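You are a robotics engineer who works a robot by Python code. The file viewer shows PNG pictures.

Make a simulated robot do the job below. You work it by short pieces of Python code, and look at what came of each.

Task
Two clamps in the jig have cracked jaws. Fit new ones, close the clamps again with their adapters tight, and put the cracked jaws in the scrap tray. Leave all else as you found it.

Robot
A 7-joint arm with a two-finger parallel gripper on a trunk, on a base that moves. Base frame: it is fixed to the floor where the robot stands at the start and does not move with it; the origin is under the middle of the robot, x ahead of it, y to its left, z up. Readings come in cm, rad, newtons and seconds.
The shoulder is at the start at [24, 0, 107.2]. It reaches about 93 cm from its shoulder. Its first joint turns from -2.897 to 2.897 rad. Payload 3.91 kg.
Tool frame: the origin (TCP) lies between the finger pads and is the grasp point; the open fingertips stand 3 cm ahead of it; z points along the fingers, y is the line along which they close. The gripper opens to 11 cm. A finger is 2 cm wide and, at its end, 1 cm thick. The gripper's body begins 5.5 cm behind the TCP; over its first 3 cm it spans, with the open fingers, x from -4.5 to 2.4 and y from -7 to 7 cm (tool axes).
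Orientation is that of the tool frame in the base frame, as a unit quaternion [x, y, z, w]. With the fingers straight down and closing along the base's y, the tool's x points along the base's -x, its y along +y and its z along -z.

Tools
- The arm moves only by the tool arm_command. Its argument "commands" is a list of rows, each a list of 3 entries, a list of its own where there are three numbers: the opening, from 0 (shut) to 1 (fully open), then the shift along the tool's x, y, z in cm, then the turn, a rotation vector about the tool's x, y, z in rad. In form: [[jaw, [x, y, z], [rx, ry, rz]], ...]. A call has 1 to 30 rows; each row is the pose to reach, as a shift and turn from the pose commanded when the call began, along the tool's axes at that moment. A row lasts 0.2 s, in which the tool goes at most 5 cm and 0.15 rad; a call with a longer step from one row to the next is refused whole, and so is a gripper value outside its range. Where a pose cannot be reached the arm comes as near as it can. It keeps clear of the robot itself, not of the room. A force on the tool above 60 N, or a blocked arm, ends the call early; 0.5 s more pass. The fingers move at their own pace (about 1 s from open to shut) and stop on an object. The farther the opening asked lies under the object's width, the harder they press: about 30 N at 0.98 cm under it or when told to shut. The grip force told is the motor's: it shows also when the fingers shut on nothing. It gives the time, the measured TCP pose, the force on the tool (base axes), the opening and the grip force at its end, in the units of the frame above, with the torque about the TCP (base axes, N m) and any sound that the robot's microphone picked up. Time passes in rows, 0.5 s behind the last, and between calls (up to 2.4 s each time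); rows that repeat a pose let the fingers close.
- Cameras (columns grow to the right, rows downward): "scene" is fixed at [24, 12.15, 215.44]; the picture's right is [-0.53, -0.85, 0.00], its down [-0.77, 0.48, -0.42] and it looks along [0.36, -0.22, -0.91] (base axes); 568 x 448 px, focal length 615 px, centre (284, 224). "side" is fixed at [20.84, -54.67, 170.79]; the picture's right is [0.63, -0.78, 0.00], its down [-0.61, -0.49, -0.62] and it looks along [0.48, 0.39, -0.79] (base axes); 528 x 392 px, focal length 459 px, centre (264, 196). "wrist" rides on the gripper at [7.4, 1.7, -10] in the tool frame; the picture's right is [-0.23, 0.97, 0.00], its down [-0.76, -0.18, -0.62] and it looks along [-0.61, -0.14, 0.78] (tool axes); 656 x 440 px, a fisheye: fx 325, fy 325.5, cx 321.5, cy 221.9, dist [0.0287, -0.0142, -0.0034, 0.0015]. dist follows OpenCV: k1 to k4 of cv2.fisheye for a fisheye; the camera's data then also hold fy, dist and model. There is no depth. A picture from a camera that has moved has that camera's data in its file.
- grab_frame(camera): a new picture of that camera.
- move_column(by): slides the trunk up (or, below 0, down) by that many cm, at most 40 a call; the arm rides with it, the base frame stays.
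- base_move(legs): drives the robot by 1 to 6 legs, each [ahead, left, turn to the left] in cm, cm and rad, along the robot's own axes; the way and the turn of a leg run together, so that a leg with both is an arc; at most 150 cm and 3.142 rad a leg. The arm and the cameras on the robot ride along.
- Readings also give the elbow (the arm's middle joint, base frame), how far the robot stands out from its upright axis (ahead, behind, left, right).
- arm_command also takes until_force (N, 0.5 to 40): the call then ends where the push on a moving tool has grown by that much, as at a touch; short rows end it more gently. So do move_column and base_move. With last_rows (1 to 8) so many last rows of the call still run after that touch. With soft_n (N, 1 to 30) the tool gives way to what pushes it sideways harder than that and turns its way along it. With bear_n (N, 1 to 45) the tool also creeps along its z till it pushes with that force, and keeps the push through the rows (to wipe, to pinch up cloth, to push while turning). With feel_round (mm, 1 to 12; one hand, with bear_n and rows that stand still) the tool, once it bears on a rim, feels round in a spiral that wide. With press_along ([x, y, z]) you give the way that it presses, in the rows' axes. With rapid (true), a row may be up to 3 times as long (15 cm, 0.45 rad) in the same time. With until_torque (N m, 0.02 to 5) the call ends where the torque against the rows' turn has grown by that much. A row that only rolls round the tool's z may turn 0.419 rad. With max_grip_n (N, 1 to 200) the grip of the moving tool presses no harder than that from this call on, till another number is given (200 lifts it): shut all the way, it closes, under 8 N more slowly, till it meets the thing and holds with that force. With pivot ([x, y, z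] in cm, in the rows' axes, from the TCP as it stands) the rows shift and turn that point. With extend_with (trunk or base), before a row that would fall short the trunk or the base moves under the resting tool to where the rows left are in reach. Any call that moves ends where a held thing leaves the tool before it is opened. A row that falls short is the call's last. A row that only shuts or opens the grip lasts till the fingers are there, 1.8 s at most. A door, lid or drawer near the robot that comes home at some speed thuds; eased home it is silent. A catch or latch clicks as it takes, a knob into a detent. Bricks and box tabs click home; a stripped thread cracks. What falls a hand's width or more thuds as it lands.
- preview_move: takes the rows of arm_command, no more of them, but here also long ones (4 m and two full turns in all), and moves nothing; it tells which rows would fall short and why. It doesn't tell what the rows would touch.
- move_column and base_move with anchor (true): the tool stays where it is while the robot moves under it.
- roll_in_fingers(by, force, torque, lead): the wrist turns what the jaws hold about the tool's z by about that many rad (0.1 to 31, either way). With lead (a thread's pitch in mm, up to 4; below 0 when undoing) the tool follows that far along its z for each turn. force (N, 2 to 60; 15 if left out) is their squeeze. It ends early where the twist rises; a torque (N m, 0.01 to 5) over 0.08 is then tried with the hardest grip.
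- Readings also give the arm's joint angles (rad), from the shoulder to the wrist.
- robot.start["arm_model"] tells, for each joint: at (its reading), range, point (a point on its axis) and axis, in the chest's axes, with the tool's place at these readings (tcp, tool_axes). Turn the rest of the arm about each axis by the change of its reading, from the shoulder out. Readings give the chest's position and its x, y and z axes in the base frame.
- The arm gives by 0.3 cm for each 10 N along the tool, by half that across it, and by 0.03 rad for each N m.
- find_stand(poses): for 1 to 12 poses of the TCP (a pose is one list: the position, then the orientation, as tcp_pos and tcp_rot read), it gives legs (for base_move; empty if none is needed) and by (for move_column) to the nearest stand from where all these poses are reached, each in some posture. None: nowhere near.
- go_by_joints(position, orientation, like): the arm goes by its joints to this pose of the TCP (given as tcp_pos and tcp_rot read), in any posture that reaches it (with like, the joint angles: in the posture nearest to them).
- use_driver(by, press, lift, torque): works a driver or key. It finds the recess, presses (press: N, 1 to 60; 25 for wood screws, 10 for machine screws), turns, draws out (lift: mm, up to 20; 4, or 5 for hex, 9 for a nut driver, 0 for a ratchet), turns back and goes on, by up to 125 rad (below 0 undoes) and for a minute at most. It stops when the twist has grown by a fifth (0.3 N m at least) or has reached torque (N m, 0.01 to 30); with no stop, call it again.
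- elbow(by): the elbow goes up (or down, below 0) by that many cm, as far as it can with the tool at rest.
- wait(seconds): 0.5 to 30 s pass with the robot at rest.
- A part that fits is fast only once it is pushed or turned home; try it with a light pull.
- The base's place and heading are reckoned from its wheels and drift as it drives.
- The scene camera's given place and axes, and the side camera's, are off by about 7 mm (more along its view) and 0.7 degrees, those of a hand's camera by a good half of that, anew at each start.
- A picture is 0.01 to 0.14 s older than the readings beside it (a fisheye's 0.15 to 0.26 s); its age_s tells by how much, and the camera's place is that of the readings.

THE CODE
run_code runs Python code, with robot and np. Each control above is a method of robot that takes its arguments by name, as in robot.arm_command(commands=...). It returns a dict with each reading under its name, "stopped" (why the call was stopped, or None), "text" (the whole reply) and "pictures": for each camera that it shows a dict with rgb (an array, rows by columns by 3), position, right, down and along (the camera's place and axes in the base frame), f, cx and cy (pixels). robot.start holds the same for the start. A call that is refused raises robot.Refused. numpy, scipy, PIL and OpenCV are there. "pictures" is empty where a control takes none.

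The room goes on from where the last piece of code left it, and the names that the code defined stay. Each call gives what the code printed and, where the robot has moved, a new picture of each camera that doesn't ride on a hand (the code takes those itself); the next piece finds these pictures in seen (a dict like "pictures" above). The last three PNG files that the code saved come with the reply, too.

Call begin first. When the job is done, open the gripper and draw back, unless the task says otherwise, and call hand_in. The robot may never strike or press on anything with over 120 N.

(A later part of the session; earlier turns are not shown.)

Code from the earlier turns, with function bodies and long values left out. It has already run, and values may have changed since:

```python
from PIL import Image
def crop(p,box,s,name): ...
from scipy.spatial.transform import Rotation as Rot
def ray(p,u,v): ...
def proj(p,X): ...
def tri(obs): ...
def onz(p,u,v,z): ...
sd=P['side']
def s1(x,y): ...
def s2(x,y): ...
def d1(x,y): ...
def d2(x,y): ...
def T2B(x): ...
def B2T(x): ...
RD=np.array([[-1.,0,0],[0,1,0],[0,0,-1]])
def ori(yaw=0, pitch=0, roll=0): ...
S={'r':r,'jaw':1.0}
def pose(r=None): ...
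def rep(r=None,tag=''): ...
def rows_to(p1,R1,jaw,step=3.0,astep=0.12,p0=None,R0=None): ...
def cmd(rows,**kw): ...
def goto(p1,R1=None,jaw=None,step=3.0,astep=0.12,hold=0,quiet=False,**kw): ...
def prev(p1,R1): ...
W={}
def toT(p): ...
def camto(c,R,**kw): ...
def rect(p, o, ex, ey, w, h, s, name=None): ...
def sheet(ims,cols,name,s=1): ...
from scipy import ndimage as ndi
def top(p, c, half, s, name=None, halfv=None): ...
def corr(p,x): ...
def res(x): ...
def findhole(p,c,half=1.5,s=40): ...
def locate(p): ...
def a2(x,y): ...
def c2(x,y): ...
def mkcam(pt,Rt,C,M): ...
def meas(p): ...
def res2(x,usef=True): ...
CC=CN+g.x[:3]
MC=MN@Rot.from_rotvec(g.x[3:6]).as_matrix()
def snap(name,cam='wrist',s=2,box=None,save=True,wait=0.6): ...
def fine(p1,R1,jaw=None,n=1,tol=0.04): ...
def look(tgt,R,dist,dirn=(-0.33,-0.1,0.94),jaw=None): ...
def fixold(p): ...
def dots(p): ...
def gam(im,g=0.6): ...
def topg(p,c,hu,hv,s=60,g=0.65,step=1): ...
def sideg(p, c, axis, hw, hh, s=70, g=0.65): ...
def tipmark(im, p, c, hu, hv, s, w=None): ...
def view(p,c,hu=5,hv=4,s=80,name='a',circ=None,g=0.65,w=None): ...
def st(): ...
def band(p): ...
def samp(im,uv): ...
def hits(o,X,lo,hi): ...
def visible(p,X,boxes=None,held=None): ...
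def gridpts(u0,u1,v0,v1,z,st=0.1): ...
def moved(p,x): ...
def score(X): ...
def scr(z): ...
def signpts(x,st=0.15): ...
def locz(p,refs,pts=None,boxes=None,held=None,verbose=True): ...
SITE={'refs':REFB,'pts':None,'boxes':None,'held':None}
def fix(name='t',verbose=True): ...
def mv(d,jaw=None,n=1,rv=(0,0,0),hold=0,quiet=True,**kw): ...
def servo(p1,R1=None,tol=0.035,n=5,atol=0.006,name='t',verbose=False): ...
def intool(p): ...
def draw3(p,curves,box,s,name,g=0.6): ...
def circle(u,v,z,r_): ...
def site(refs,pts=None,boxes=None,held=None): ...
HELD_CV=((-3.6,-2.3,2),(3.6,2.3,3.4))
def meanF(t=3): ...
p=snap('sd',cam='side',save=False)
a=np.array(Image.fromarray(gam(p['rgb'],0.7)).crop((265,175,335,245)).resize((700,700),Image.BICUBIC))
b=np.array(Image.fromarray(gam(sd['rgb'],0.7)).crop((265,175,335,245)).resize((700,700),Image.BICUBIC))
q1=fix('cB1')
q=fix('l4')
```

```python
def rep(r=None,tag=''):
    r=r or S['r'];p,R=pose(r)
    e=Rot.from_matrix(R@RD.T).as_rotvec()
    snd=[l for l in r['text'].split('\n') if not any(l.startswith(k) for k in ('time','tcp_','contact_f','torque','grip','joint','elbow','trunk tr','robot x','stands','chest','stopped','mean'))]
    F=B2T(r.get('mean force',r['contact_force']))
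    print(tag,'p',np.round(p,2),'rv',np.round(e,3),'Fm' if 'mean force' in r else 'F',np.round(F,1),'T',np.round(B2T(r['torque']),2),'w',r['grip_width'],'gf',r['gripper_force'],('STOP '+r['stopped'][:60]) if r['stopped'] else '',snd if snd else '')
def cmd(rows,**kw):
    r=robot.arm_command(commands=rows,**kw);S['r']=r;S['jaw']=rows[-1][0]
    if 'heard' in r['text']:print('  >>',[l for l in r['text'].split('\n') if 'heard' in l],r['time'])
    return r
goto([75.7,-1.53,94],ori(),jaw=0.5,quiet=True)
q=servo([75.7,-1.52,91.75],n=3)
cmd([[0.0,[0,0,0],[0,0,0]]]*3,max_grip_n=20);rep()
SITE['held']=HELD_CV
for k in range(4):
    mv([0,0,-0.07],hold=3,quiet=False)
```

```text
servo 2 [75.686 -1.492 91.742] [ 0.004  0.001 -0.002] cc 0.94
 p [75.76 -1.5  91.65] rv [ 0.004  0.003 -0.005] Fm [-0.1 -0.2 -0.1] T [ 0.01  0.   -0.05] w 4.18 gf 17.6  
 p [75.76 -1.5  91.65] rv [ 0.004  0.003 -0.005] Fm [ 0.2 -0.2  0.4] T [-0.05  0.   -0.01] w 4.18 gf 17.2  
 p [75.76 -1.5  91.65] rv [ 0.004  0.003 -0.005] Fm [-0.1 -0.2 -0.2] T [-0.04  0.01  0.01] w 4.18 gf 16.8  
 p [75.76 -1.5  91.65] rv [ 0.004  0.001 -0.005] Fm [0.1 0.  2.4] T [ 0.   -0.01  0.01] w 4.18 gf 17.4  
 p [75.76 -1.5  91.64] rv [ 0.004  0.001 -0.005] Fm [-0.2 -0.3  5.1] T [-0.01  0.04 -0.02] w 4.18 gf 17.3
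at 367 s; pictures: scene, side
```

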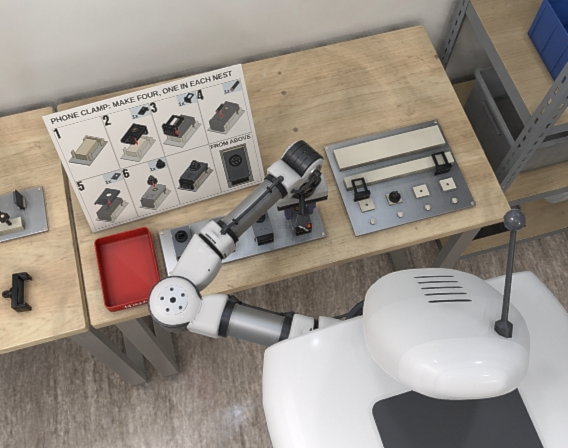

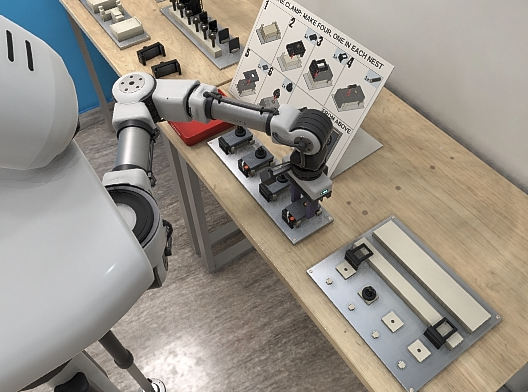

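```python
for k in range(2):
    mv([0,0,-0.08],hold=3,quiet=False)
mv([0,0,0.33],hold=3,quiet=False)
for k in range(4):
    mv([0.06,0,0],hold=3,quiet=False)
q=fix('e0')
mv([-0.24,0,0],hold=3,quiet=False)
for k in range(4):
    mv([-0.06,0,0],hold=3,quiet=False)
q1=fix('e1')
mv([0.24,0,0],hold=3,quiet=False)
sheet([draw3(x,[],(220,30,420,240),3.5,None) for x in(q,q1)],2,'b')
```

```text
p [75.76 -1.5  91.64] rv [ 0.004  0.001 -0.005] Fm [0.2 0.1 7.5] T [-0.03  0.02 -0.02] w 4.18 gf 16.9  
 p [75.75 -1.5  91.64] rv [ 0.004  0.001 -0.005] Fm [-0.1  0.6 10.2] T [ 0.03 -0.   -0.01] w 4.18 gf 16.8  
 p [75.76 -1.5  91.65] rv [ 0.004  0.001 -0.005] Fm [-0.1  0.   2.8] T [-0.02  0.02 -0.06] w 4.18 gf 17.4  
 p [75.78 -1.57 91.54] rv [ 0.004  0.003 -0.007] Fm [-0.9  0.5  2.5] T [ 0.03 -0.01 -0.01] w 4.18 gf 17.5  
 p [75.79 -1.57 91.54] rv [ 0.004  0.003 -0.007] Fm [-0.8  0.3  2.6] T [-0.01  0.03  0.01] w 4.18 gf 16.9  
 p [75.8  -1.58 91.54] rv [ 0.004  0.003 -0.007] Fm [-0.7 -0.1  3.3] T [ 0.01 -0.03  0.01] w 4.18 gf 17.4  
 p [75.81 -1.56 91.54] rv [ 0.001  0.004 -0.007] Fm [-2.8 -0.8  3. ] T [-0.06  0.03  0.02] w 4.18 gf 16.9  
loc [75.77  -1.535 91.745] [ 0.003  0.003 -0.003] d [-0.052  0.112  0.145] n 18472 cc 0.94
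 p [75.79 -1.56 91.54] rv [ 0.004  0.003 -0.007] Fm [-0.3  0.1  2.8] T [ 0.02 -0.03  0.  ] w 4.18 gf 17.1  
 p [75.72 -1.55 91.54] rv [ 0.004  0.001 -0.005] Fm [0.8 0.2 2.7] T [-0.01 -0.02 -0.02] w 4.18 gf 17.3  
 p [75.64 -1.55 91.66] rv [ 0.002  0.    -0.003] Fm [ 2.1 -0.7  2.5] T [-0.01 -0.06  0.02] w 4.18 gf 16.9  
 p [75.62 -1.54 91.66] rv [ 0.    -0.002 -0.003] Fm [ 5.  -1.6  2.7] T [-0.08 -0.13  0.05] w 4.18 gf 17.1  
 p [75.61 -1.55 91.67] rv [ 0.005 -0.003 -0.003] Fm [ 5.5 -0.1  2.7] T [ 0.02 -0.15  0.01] w 4.18 gf 17.3  
loc [75.623 -1.524 91.758] [ 0.003 -0.006 -0.   ] d [-0.009  0.043  0.124] n 18373 cc 0.94
 p [75.64 -1.56 91.67] rv [ 0.004  0.003 -0.005] Fm [ 1.3  0.2 -0.2] T [-0.03 -0.05  0.01] w 4.17 gf 17.4
at 380 s; pictures: scene, side, b.png
```

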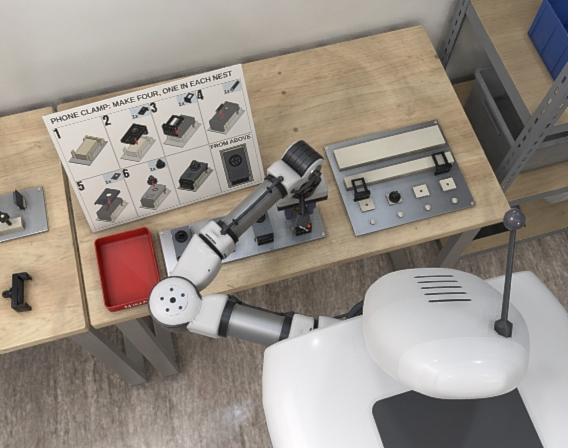

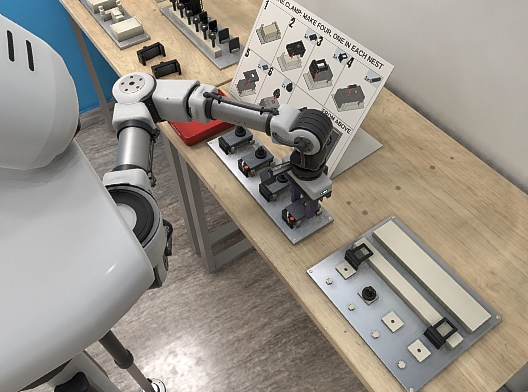

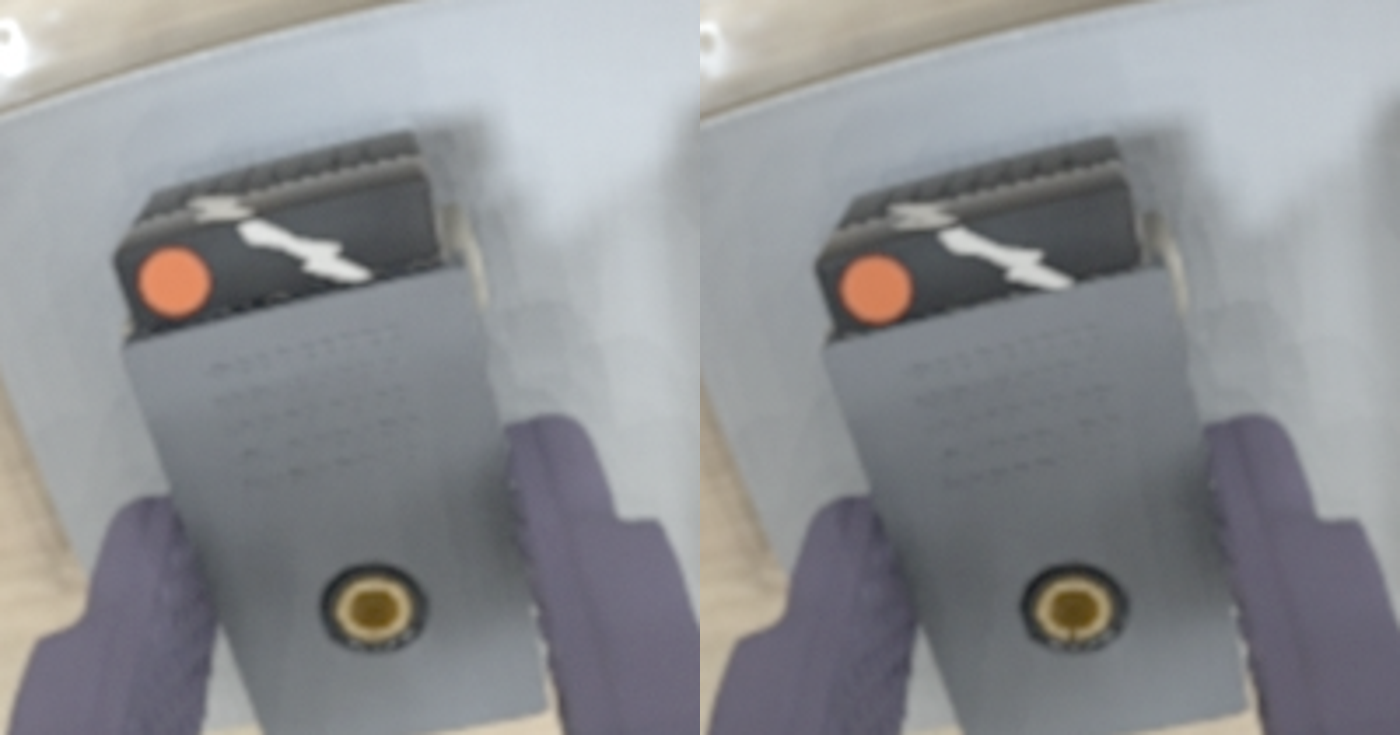

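```python
def bossrel(p):
    q=intool(p);zt=89.4-p['tool'][0][2] if False else None
    return None
def cents(p,z=89.4,c=(76.75,-1.53)):
    im=top(p,[c[0],c[1],z],1.3,100).astype(float)
    yy,xx=np.mgrid[:260,:260]
    br=im[...,0]-im[...,2];wb=np.clip((br-15)/15,0,1)
    cy,cx=(wb*yy).sum()/wb.sum(),(wb*xx).sum()/wb.sum()
    b=im[...,2];pts=[]
    for a in np.linspace(0,2*np.pi,72,endpoint=False):
        rr=np.arange(56,95.);pr=ndi.map_coordinates(ndi.gaussian_filter(b,2),[cy+rr*np.sin(a),cx+rr*np.cos(a)],order=1)
        g_=np.gradient(pr);g_=np.clip(g_-g_.max()*0.4,0,None);r0=(g_*rr).sum()/g_.sum();pts.append((r0*np.cos(a),r0*np.sin(a)))
    pts=np.array(pts);A=np.c_[2*pts,np.ones(72)];s_=np.linalg.lstsq(A,(pts**2).sum(1),rcond=None)[0]
    return np.array([c[0]+1.3-(cy+.5)/100,c[1]+1.3-(cx+.5)/100]),np.array([-s_[1],-s_[0]])/100,np.sqrt(s_[2]+s_[0]**2+s_[1]**2)/100
for k in('m4','c0','cB0','e0','e1','l4'):print(k,*cents(W[k]))
sheet([gam(top(W[k],[76.75,-1.53,89.4],1.3,150)) for k in('m4','c0','cB0','e0','e1','l4')],3,'a')
```

```text
m4 [76.66  -1.588] [-0.003  0.015] 0.7206328026234872
c0 [76.736 -1.539] [-0.009  0.01 ] 0.7342675465837587
cB0 [76.773 -1.565] [-0.003 -0.002] 0.7397373233517648
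e0 [76.837 -1.535] [ 0.001 -0.003] 0.7398685708361551
e1 [76.727 -1.523] [0.002 0.004] 0.7417029219020597
l4 [76.723 -1.532] [-0.011  0.015] 0.7262510590763205
at 380 s; pictures: a.png
```

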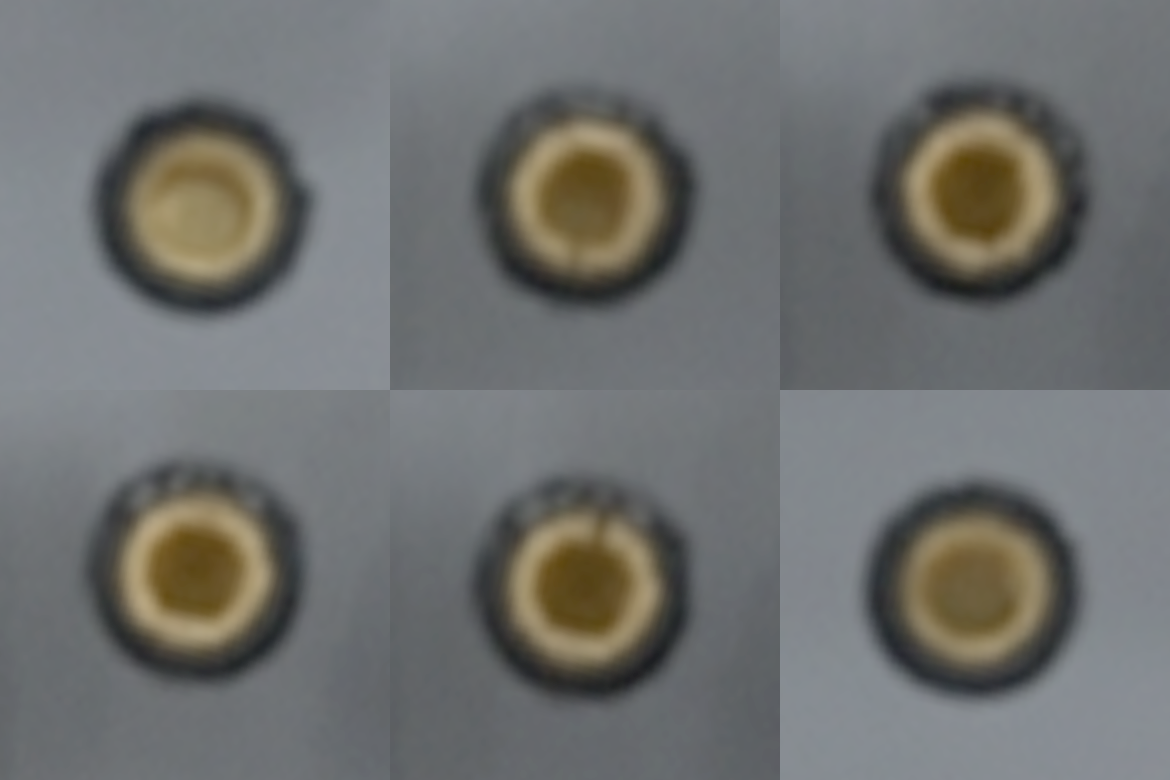

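```python
mv([0.05,0,0]);cmd([[0.46,[0,0,0],[0,0,0]]]*2);SITE['held']=None
mv([1.1,0,1.5],n=2);mv([0,0,0],jaw=0.32,hold=2)
q=servo([76.85,-1.56,93.2],n=2)
mv([0,0,-1.3],n=13,until_force=3,quiet=False)
q=fix('t');rep()
```

```text
servo 2 [76.811 -1.562 93.188] [ 0.003  0.003 -0.004] cc 0.96
 p [76.87 -1.55 92.36] rv [ 0.003  0.005 -0.007] F [-0.7 -0.3  0.3] T [ 0.   -0.01  0.02] w 3.45 gf 0.0 STOP stopped in row 11: the force on the tool changed by as much  
loc [76.809 -1.528 92.431] [ 0.003  0.002 -0.004] d [-0.064  0.032  0.073] n 21443 cc 0.95
 p [76.87 -1.55 92.36] rv [ 0.003  0.005 -0.007] Fm [-0.2 -0.2  0.5] T [ 0.01 -0.01  0.04] w 3.45 gf 0.1
at 389 s; pictures: scene, side
```

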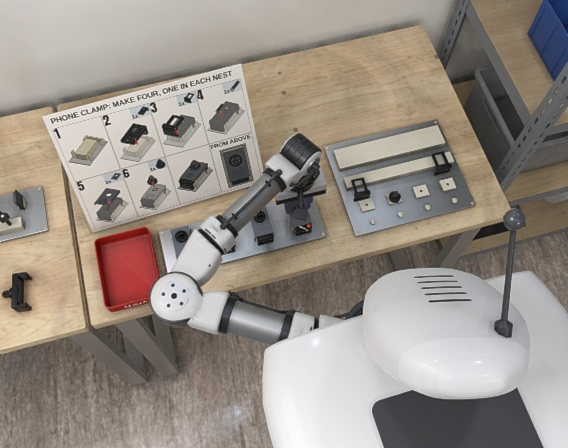

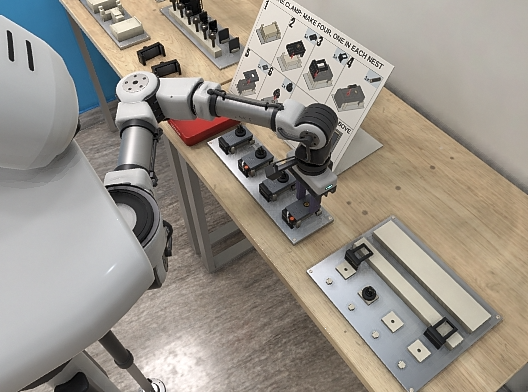

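```python
mv([0,0,0.8]);mv([-2,0,0],jaw=0.48,hold=2)
q=servo([74.7,-1.53,91.7],n=3)
cmd([[0.0,[0,0,0],[0,0,0]]]*3,max_grip_n=30);rep()
SITE['held']=((-4.6,-2.3,2),(2.6,2.3,3.4))
q0=fix('cB0')
PIV=np.array([78.6,-1.53,87.3]);cur=q0['tool'][0].copy()
def peel(th,dz=0,du=0):
    global cur
    new=PIV+Rot.from_rotvec([0,th,0]).apply(cur-PIV)+[du,0,dz]
    r=mv(new-cur,rv=[0,th,0],n=2,hold=3,quiet=False);cur=new;return r
for k in range(6):
    r=peel(0.02)
    if 'heard' in r['text'] or np.linalg.norm(r['mean force'])>6:break
q1=fix('cB1')
sheet([draw3(x,[],(220,30,420,260),3.5,None) for x in(q0,q1)],2,'b')
```

```text
servo 3 [74.612 -1.468 91.761] [ 0.001 -0.004 -0.002] cc 0.90
 p [74.79 -1.49 91.7 ] rv [ 0.003  0.005 -0.005] Fm [ 0.  -0.1 -0.1] T [ 0.01  0.   -0.04] w 4.16 gf 30.3  
loc [74.593 -1.555 91.75 ] [ 0.002 -0.003 -0.002] d [-0.128  0.02   0.157] n 17256 cc 0.91
 p [74.69 -1.62 91.67] rv [ 0.003  0.021 -0.005] Fm [ 0.1 -0.1  0.1] T [-0.02  0.03  0.01] w 4.16 gf 29.8  
 p [74.9  -1.58 91.78] rv [ 0.002  0.043 -0.005] Fm [ 0.6 -0.2  0.4] T [-0.02 -0.02 -0.02] w 4.16 gf 30.4  
 p [74.93 -1.52 91.91] rv [ 0.     0.065 -0.005] Fm [ 1.4 -0.  -0.2] T [-0.   -0.05  0.  ] w 4.16 gf 29.2  
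 p [75.02 -1.61 92.16] rv [ 0.004  0.08  -0.005] Fm [ 1.3  0.2 -1.3] T [ 0.   -0.08  0.01] w 4.16 gf 29.7  
 p [75.12 -1.63 92.12] rv [ 0.002  0.106 -0.007] Fm [0.  0.2 0.4] T [-0.02 -0.04 -0.04] w 4.16 gf 30.1  
 p [75.17 -1.66 92.19] rv [ 0.     0.119 -0.003] Fm [-0.1 -1.  -1.2] T [ 0.    0.02 -0.04] w 4.16 gf 30.1  
loc [75.226 -1.574 92.237] [ 0.004  0.117 -0.005] d [-0.026  0.099  0.05 ] n 18265 cc 0.95
at 403 s; pictures: scene, side, b.png
```

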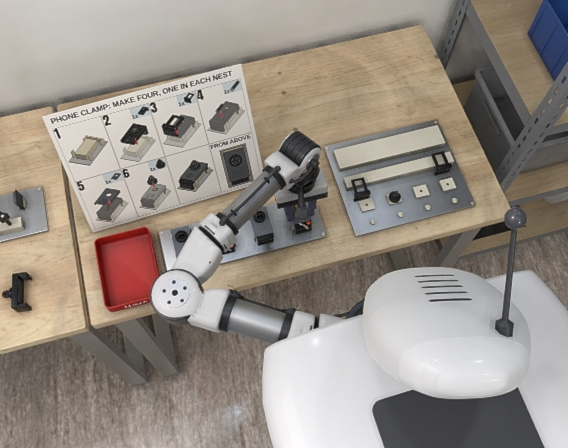

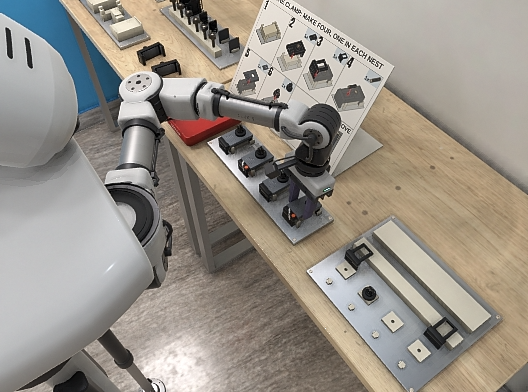

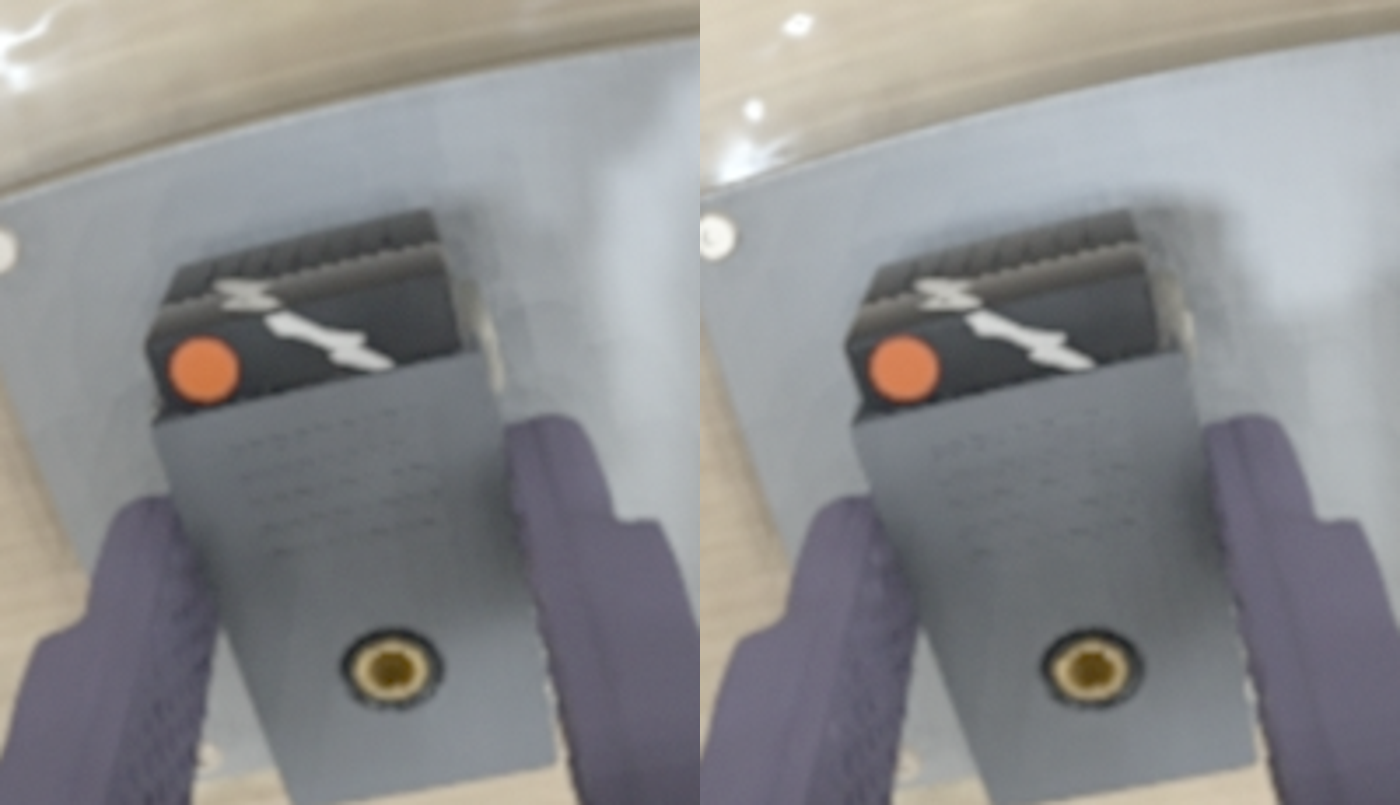

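```python
for k in range(5):
    r=peel(0.02)
    if 'heard' in r['text'] or np.linalg.norm(r['mean force'])>6:break
q1=fix('cB1')
p=snap('sd',cam='side',save=False)
a=np.array(Image.fromarray(gam(p['rgb'],0.7)).crop((265,175,335,245)).resize((700,805),Image.BICUBIC))
sheet([draw3(q1,[],(220,30,420,260),3.5,None),a],2,'b')
```

```text
p [75.44 -1.66 92.22] rv [ 0.005  0.138 -0.007] Fm [ 0.6 -0.4 -1.6] T [-0.06 -0.06 -0.01] w 4.16 gf 29.7  
 p [75.57 -1.6  92.18] rv [ 0.002  0.162 -0.004] Fm [0.3 0.  0.4] T [-0.04 -0.08  0.05] w 4.16 gf 30.0  
 p [75.61 -1.59 92.37] rv [ 0.003  0.179 -0.006] Fm [ 1.2  1.8 -0.6] T [-0.07 -0.15  0.07] w 4.16 gf 30.1  
 p [75.7  -1.63 92.44] rv [ 0.005  0.197 -0.006] Fm [0.4 0.1 0.7] T [-0.04 -0.13  0.02] w 4.16 gf 29.7  
 p [75.75 -1.61 92.46] rv [ 0.005  0.222 -0.007] Fm [-2.5  1.   1.8] T [ 0.12 -0.02 -0.08] w 4.16 gf 30.2  
loc [75.792 -1.635 92.6  ] [ 0.008  0.225 -0.004] d [-0.004  0.032  0.091] n 18058 cc 0.92
at 410 s; pictures: scene, side, b.png
```

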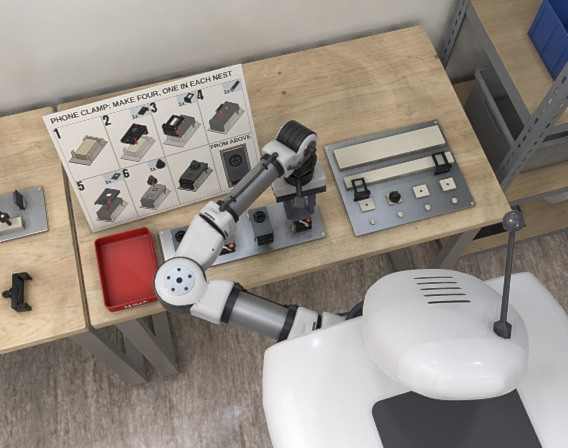

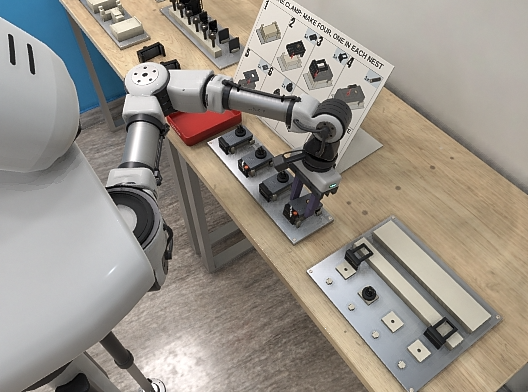

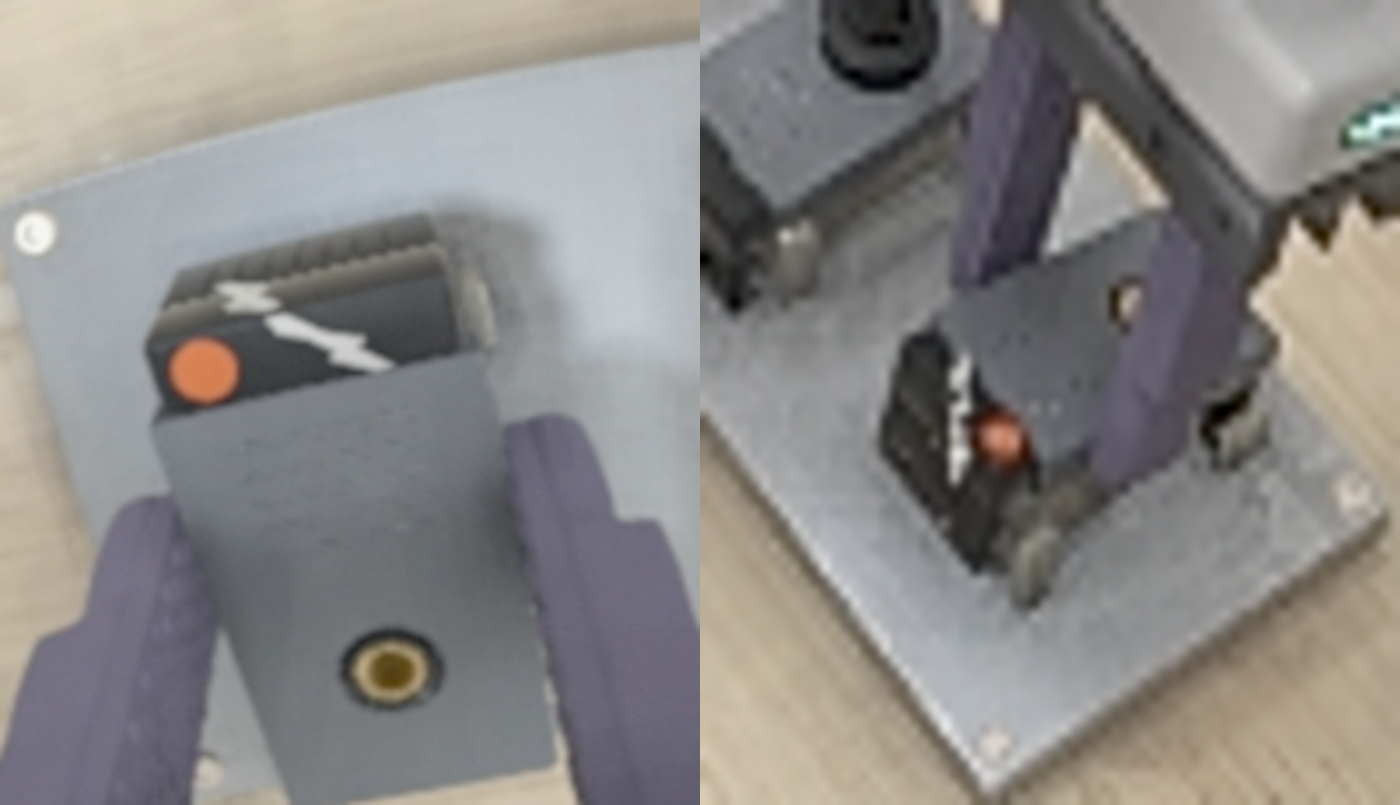

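```python
def mom():
    r=robot.wait(seconds=1.0);S['r']=r;F=B2T(r['mean force']);T=B2T(r['torque']);a=(pose()[0]-PIV)/100
    print('     F',np.round(F,1),'M about slot',np.round(T+np.cross(a,F),2),[l for l in r['text'].split('\n') if 'heard' in l]);return F
for k in range(3):
    r=peel(0.02,dz=0.02,du=-0.02);F=mom()
    if 'heard' in r['text'] or np.linalg.norm(F)>8:break
q1=fix('cB1')
p=snap('sd',cam='side',save=False)
a=np.array(Image.fromarray(gam(p['rgb'],0.7)).crop((265,175,335,245)).resize((700,805),Image.BICUBIC))
sheet([draw3(q1,[],(220,30,420,260),3.5,None),a],2,'b')
```

```text
p [75.78 -1.69 92.57] rv [ 0.001  0.235 -0.007] Fm [-0.2 -0.4  2.5] T [-0.03 -0.22  0.06] w 4.16 gf 30.0  
     F [-0.5  0.   2.9] M about slot [ 0.02 -0.16 -0.03] []
 p [75.92 -1.71 92.67] rv [ 0.004  0.254 -0.003] Fm [ 0.3 -0.1  1.5] T [ 0.06 -0.24 -0.08] w 4.16 gf 29.8  
     F [-0.   0.1  2.2] M about slot [ 0.   -0.16 -0.08] []
 p [75.97 -1.62 92.71] rv [ 0.004  0.273 -0.004] Fm [ 2.6 -0.3  1.4] T [ 0.06 -0.33 -0.08] w 4.16 gf 30.3  
     F [ 2.7 -0.5  1.2] M about slot [ 0.04 -0.17  0.01] []
loc [76.057 -1.598 92.788] [ 0.008  0.283 -0.002] d [0.074 0.064 0.101] n 17122 cc 0.91
at 417 s; pictures: scene, side, b.png
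```

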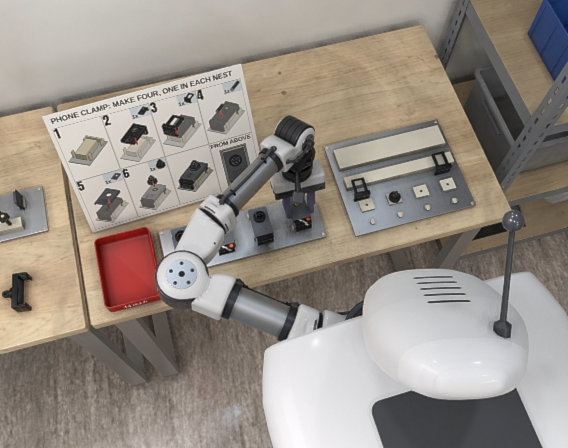

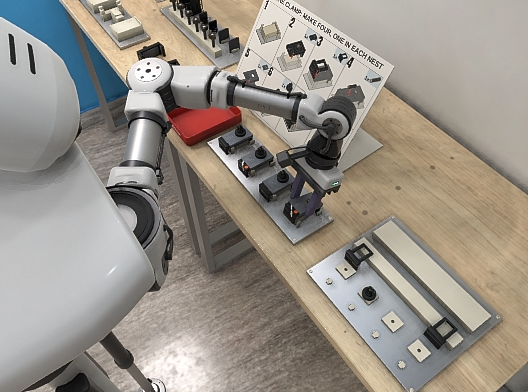

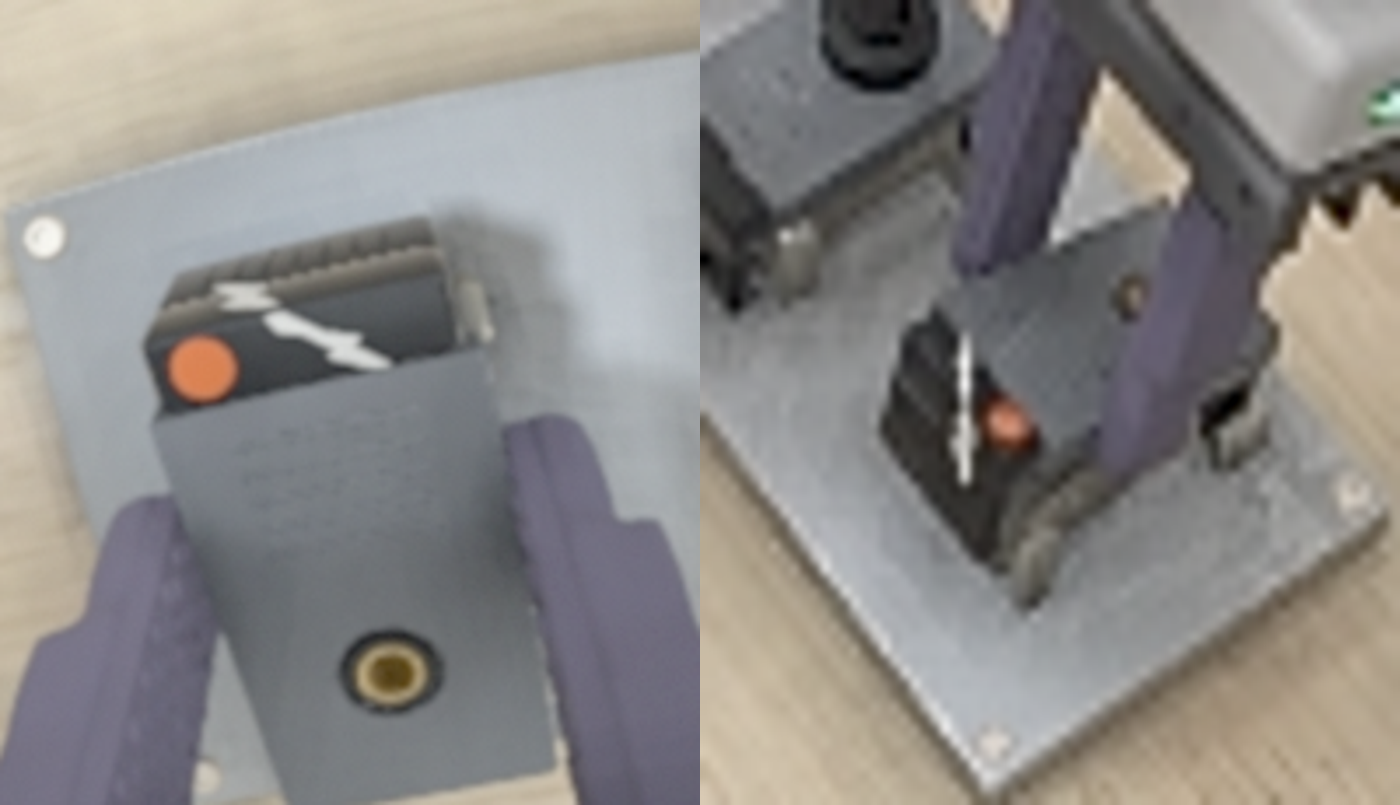

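```python
def peel(th,dz=0,du=0,quiet=False):
    global cur
    new=PIV+Rot.from_rotvec([0,th,0]).apply(cur-PIV)+[du,0,dz]
    r=mv(new-cur,rv=[0,th,0],n=2,hold=3,quiet=quiet);cur=new;return r
for k in range(3):peel(-0.02,dz=-0.02,du=0.02,quiet=True)
for k in range(5):r=peel(-0.04)
q=fix()
```

```text
p [75.49 -1.64 92.37] rv [ 0.005  0.185 -0.002] Fm [-2.6 -0.3  2.1] T [0.02 0.01 0.02] w 4.16 gf 29.3  
 p [75.36 -1.51 92.18] rv [-0.     0.15  -0.001] Fm [-1.8  0.4 -0.6] T [ 0.01  0.06 -0.02] w 4.16 gf 30.0  
 p [75.19 -1.6  92.15] rv [-0.001  0.101 -0.001] Fm [-1.2 -0.2 -0.9] T [0.01 0.01 0.02] w 4.16 gf 29.9  
 p [74.84 -1.58 91.98] rv [ 0.     0.065 -0.001] Fm [-0.7  0.3 -0.4] T [0.04 0.02 0.  ] w 4.16 gf 29.8  
 p [74.79 -1.77 91.81] rv [0.001 0.022 0.001] Fm [-1.2  0.2 -0.7] T [0.01 0.02 0.  ] w 4.16 gf 29.7  
loc [74.701 -1.569 91.922] [-0.001  0.018  0.002] d [-0.02   0.168  0.1  ] n 17290 cc 0.92
at 427 s; pictures: scene, side
```

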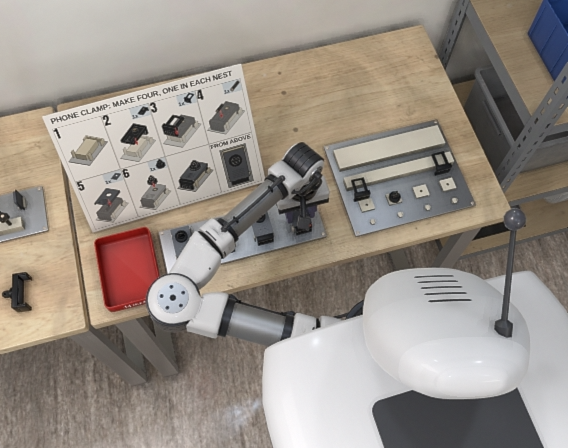

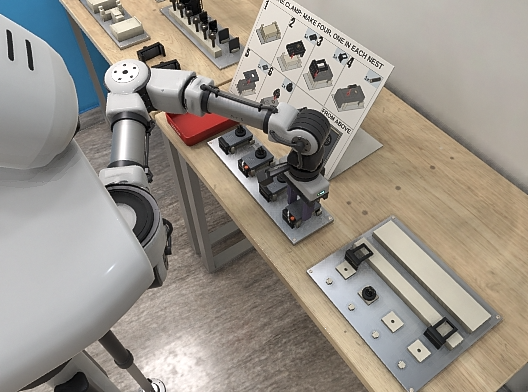

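```python
r=peel(-0.02)
mv([0,0,-0.4],n=5,until_force=3,quiet=False);q=fix()
cmd([[0.5,[0,0,0],[0,0,0]]]*2);rep();SITE['held']=None
mv([0,0,2]);q=fix('t');
mv([0,0,3.5],n=2)
_wait=robot.wait
def snap(name,cam='wrist',s=2,box=None,save=True,wait=0.6):
    if wait:
        S['r']=robot.wait(seconds=wait)
        if 'heard' in S['r']['text']:print('  >> (wait)',[l for l in S['r']['text'].split('\n') if 'heard' in l],S['r']['time'])
    p=toT(robot.grab_frame(camera=cam)['pictures'][cam]);p['tcp']=pose();p['q']=S['r']['joint angles'];p['w']=S['r']['grip_width']
    if cam=='wrist':
        pt,Rt=meas(p);p.update(mkcam(pt,Rt,CC,MC));p['tool']=(pt,Rt)
    W[name]=p
    if save:crop(p,box or (0,0,p['rgb'].shape[1],p['rgb'].shape[0]),s,name+'.png')
    return p
goto([76.8,16.36,97.5],ori(),jaw=0.36,quiet=True)
goto([76.8,16.36,95.6],ori(),quiet=True)
fine([76.8,16.36,95.6],ori())
p=snap('a0',save=False);print(p['tool'][0],Rot.from_matrix(p['tool'][1]@RD.T).as_rotvec())
qa=locz(p,[W['k0'],W['j2'],W['j1'],W['k2']])
sheet([view(q,[75.5,-1.5,89.4],s=80,name=None),view(p,[75.5,16.4,89.4],s=80,name=None,circ=[(76.8,16.36,1.35)])],2,'a')
```

```text
p [74.55 -1.61 91.68] rv [0.001 0.004 0.001] Fm [-1.1  0.5 -0.6] T [ 0.    0.09 -0.02] w 4.16 gf 30.1  
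 p [74.58 -1.65 91.71] rv [0.002 0.002 0.001] F [-0.1 -0.6  0.6] T [ 0.01  0.06 -0.02] w 4.16 gf 29.6 STOP stopped in row 4: the force on the tool changed by as much a 
loc [74.59  -1.516 91.815] [-0.001 -0.002  0.002] d [-0.008  0.149  0.05 ] n 17104 cc 0.90
 p [74.67 -1.6  91.81] rv [0.002 0.002 0.001] Fm [-0.1  0.1  0.5] T [0.01 0.   0.03] w 5.56 gf 0.1  
loc [74.683 -1.596 93.761] [-0.001 -0.     0.001] d [-0.034  0.032  0.062] n 19397 cc 0.92
[76.786 16.397 95.645] [ 0.004 -0.003 -0.001]
loc [76.721 16.404 95.758] [ 0.001 -0.005  0.   ] d [-0.064  0.007  0.113] n 25000 cc 0.86
at 437 s; pictures: scene, side, a.png
```

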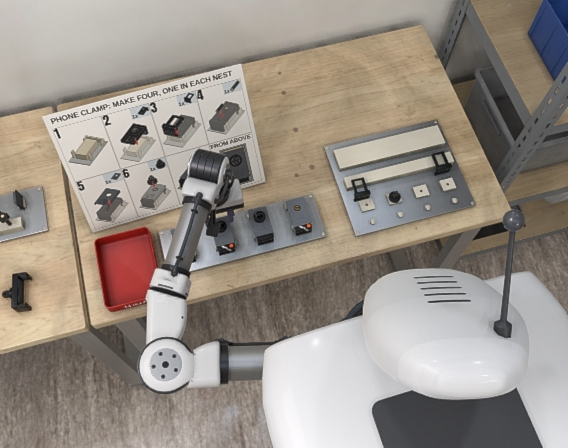

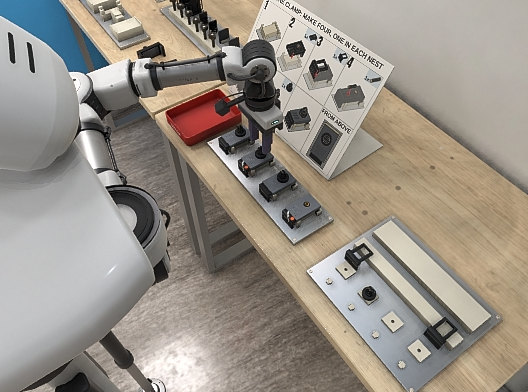

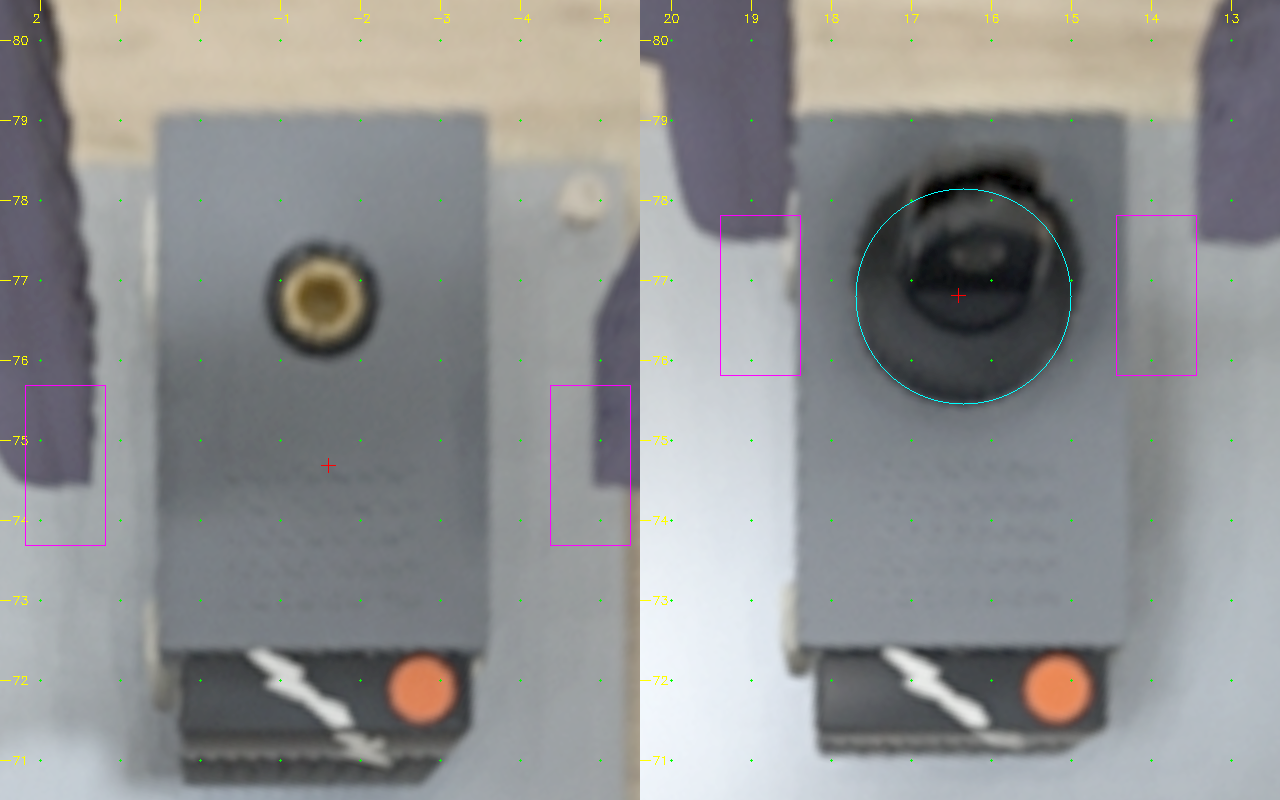

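```python
REFA=[W['a0']];site(REFA)
mv([0,0,-2],n=2,jaw=0.32)
q=servo([76.78,16.36,93.2],n=3,name='a1');REFA.append(q)
mv([0,0,-0.55],n=6,until_force=2);q=fix()
cmd([[0.0,[0,0,0],[0,0,0]]]*3,max_grip_n=20);rep()
q=fix('a2');rep()
for k in range(3):
    r=mv([0,0,0.07],hold=3,quiet=False)
    if abs(r['mean force'][2])>2:break
q1=fix('a3')
sheet([view(x,[75.5,16.4,89.4],s=80,name=None) for x in(q,q1)],2,'a')
```

```text
servo 1 [76.761 16.352 93.138] [ 0.001 -0.002 -0.001] cc 0.94
loc [76.764 16.404 92.635] [-0.    -0.002 -0.001] d [ 0.078  0.026 -0.049] n 25000 cc 0.95
 p [76.69 16.38 92.71] rv [ 0.003 -0.004  0.001] Fm [0.1 0.1 0.1] T [-0.01 -0.01 -0.01] w 2.67 gf 17.5  
loc [76.764 16.407 92.636] [-0.    -0.002 -0.001] d [ 0.079  0.029 -0.048] n 25000 cc 0.95
 p [76.69 16.38 92.71] rv [ 0.003 -0.004  0.001] Fm [-0.2  0.2  0.1] T [-0.01 -0.01  0.01] w 2.67 gf 18.0  
 p [76.69 16.49 92.67] rv [ 0.003 -0.004 -0.001] Fm [ 0.1  0.  -0. ] T [0.03 0.04 0.01] w 2.67 gf 17.7  
 p [76.66 16.33 92.76] rv [ 0.005 -0.003 -0.001] Fm [-0.3 -0.1 -0.5] T [ 0.01  0.02 -0.02] w 2.67 gf 18.0  
 p [76.73 16.35 92.97] rv [ 0.005 -0.003 -0.001] Fm [-0.  -0.1 -0.2] T [ 0.04 -0.04 -0.02] w 2.67 gf 18.0  
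loc [76.77  16.409 92.896] [ 0.    -0.002 -0.001] d [ 0.038  0.002 -0.037] n 25000 cc 0.96
at 447 s; pictures: scene, side, a.png
```

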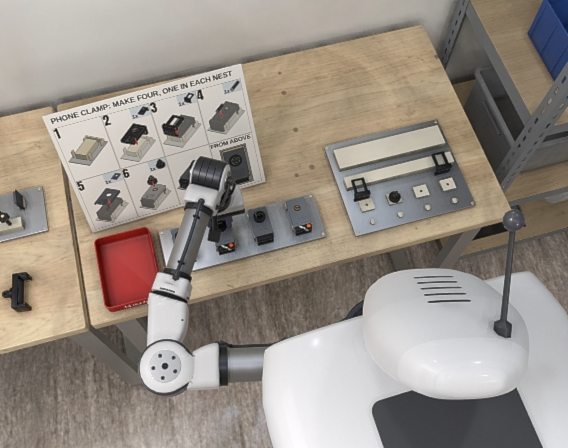

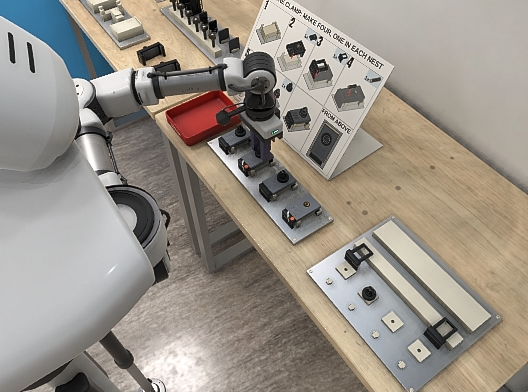

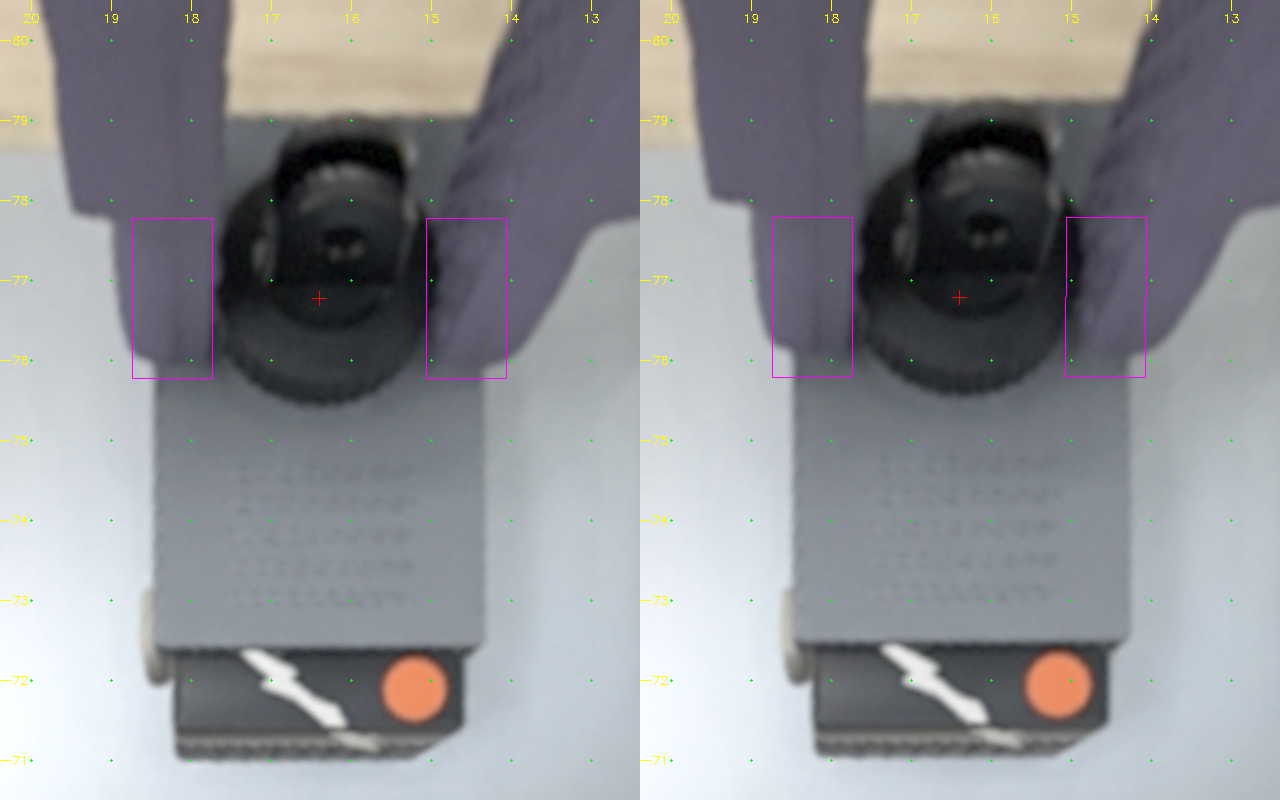

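```python
mv([0,0,-0.5],n=6,until_force=2,quiet=False)
cmd([[0.32,[0,0,0],[0,0,0]]]*2);rep()
q=servo([76.87,16.36,93.2],n=3)
mv([0,0,-1.3],n=13,until_force=3,quiet=False)
q=fix();rep()
```

```text
p [76.69 16.36 92.69] rv [ 0.003 -0.004 -0.001] F [-0.5 -0.8 -0.3] T [ 0.02 -0.04 -0.02] w 2.67 gf 18.0 STOP stopped in row 6: the force on the tool changed by as much a 
 p [76.69 16.36 92.69] rv [ 0.003 -0.004 -0.001] Fm [ 0.1 -0.  -0.1] T [ 0.01 -0.02  0.  ] w 3.48 gf 0.0  
servo 1 [76.872 16.38  93.226] [ 0.001 -0.002 -0.001] cc 0.97
  >> ['heard: pop'] 454.0
 p [76.73 16.48 92.33] rv [ 0.003 -0.004 -0.001] F [-0.2  0.   1.3] T [ 0.03  0.04 -0.01] w 3.48 gf 0.1 STOP stopped in row 11: the force on the tool changed by as much  ['heard: pop']
loc [76.78  16.375 92.305] [-0.001 -0.002 -0.001] d [ 0.1   -0.076 -0.088] n 25000 cc 0.94
 p [76.73 16.48 92.33] rv [ 0.003 -0.004 -0.001] Fm [ 0.1 -0.1  0.5] T [-0.03 -0.02 -0.02] w 3.48 gf 0.0
at 455 s; pictures: scene, side
```

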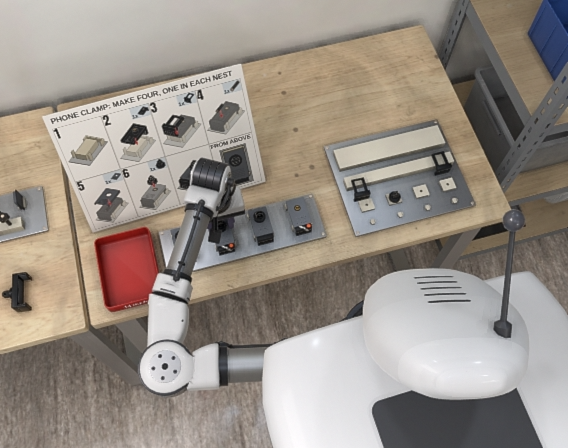

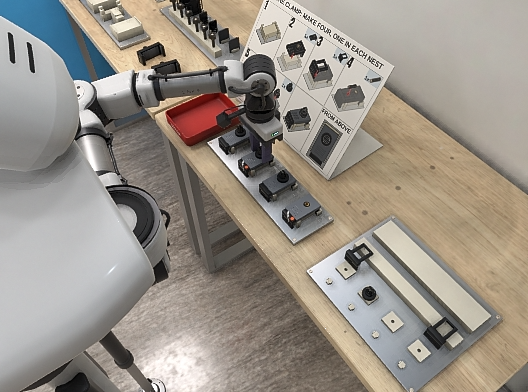

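```python
mv([0,0,0.3],hold=2,quiet=False)
q=servo([76.78,16.37,92.6],n=2);print(meanF(3),[l for l in S['r']['text'].split('\n') if 'heard' in l])
cmd([[0.0,[0,0,0],[0,0,0]]]*3,max_grip_n=15);rep()
q=fix();rep()
```

```text
p [76.73 16.48 92.67] rv [ 0.003 -0.004 -0.001] Fm [ 0.   0.1 -0.1] T [ 0.03  0.02 -0.01] w 3.48 gf 0.0  
servo 2 [76.779 16.386 92.684] [-0.    -0.002 -0.001] cc 0.95
[-0.151 -0.088  0.06 ] []
  >> ['heard: snap'] 462.5
 p [76.62 16.43 92.66] rv [ 0.003 -0.004 -0.001] Fm [ 0.   0.1 -0. ] T [ 0.   -0.01 -0.02] w 2.69 gf 13.7  ['heard: snap']
loc [76.777 16.388 92.689] [-0.    -0.002 -0.001] d [ 0.099 -0.016 -0.087] n 25000 cc 0.95
 p [76.62 16.43 92.66] rv [ 0.003 -0.004 -0.001] Fm [ 0.4 -0.  -0. ] T [-0.04 -0.02 -0.01] w 2.69 gf 13.8
at 463 s; pictures: scene, side
```

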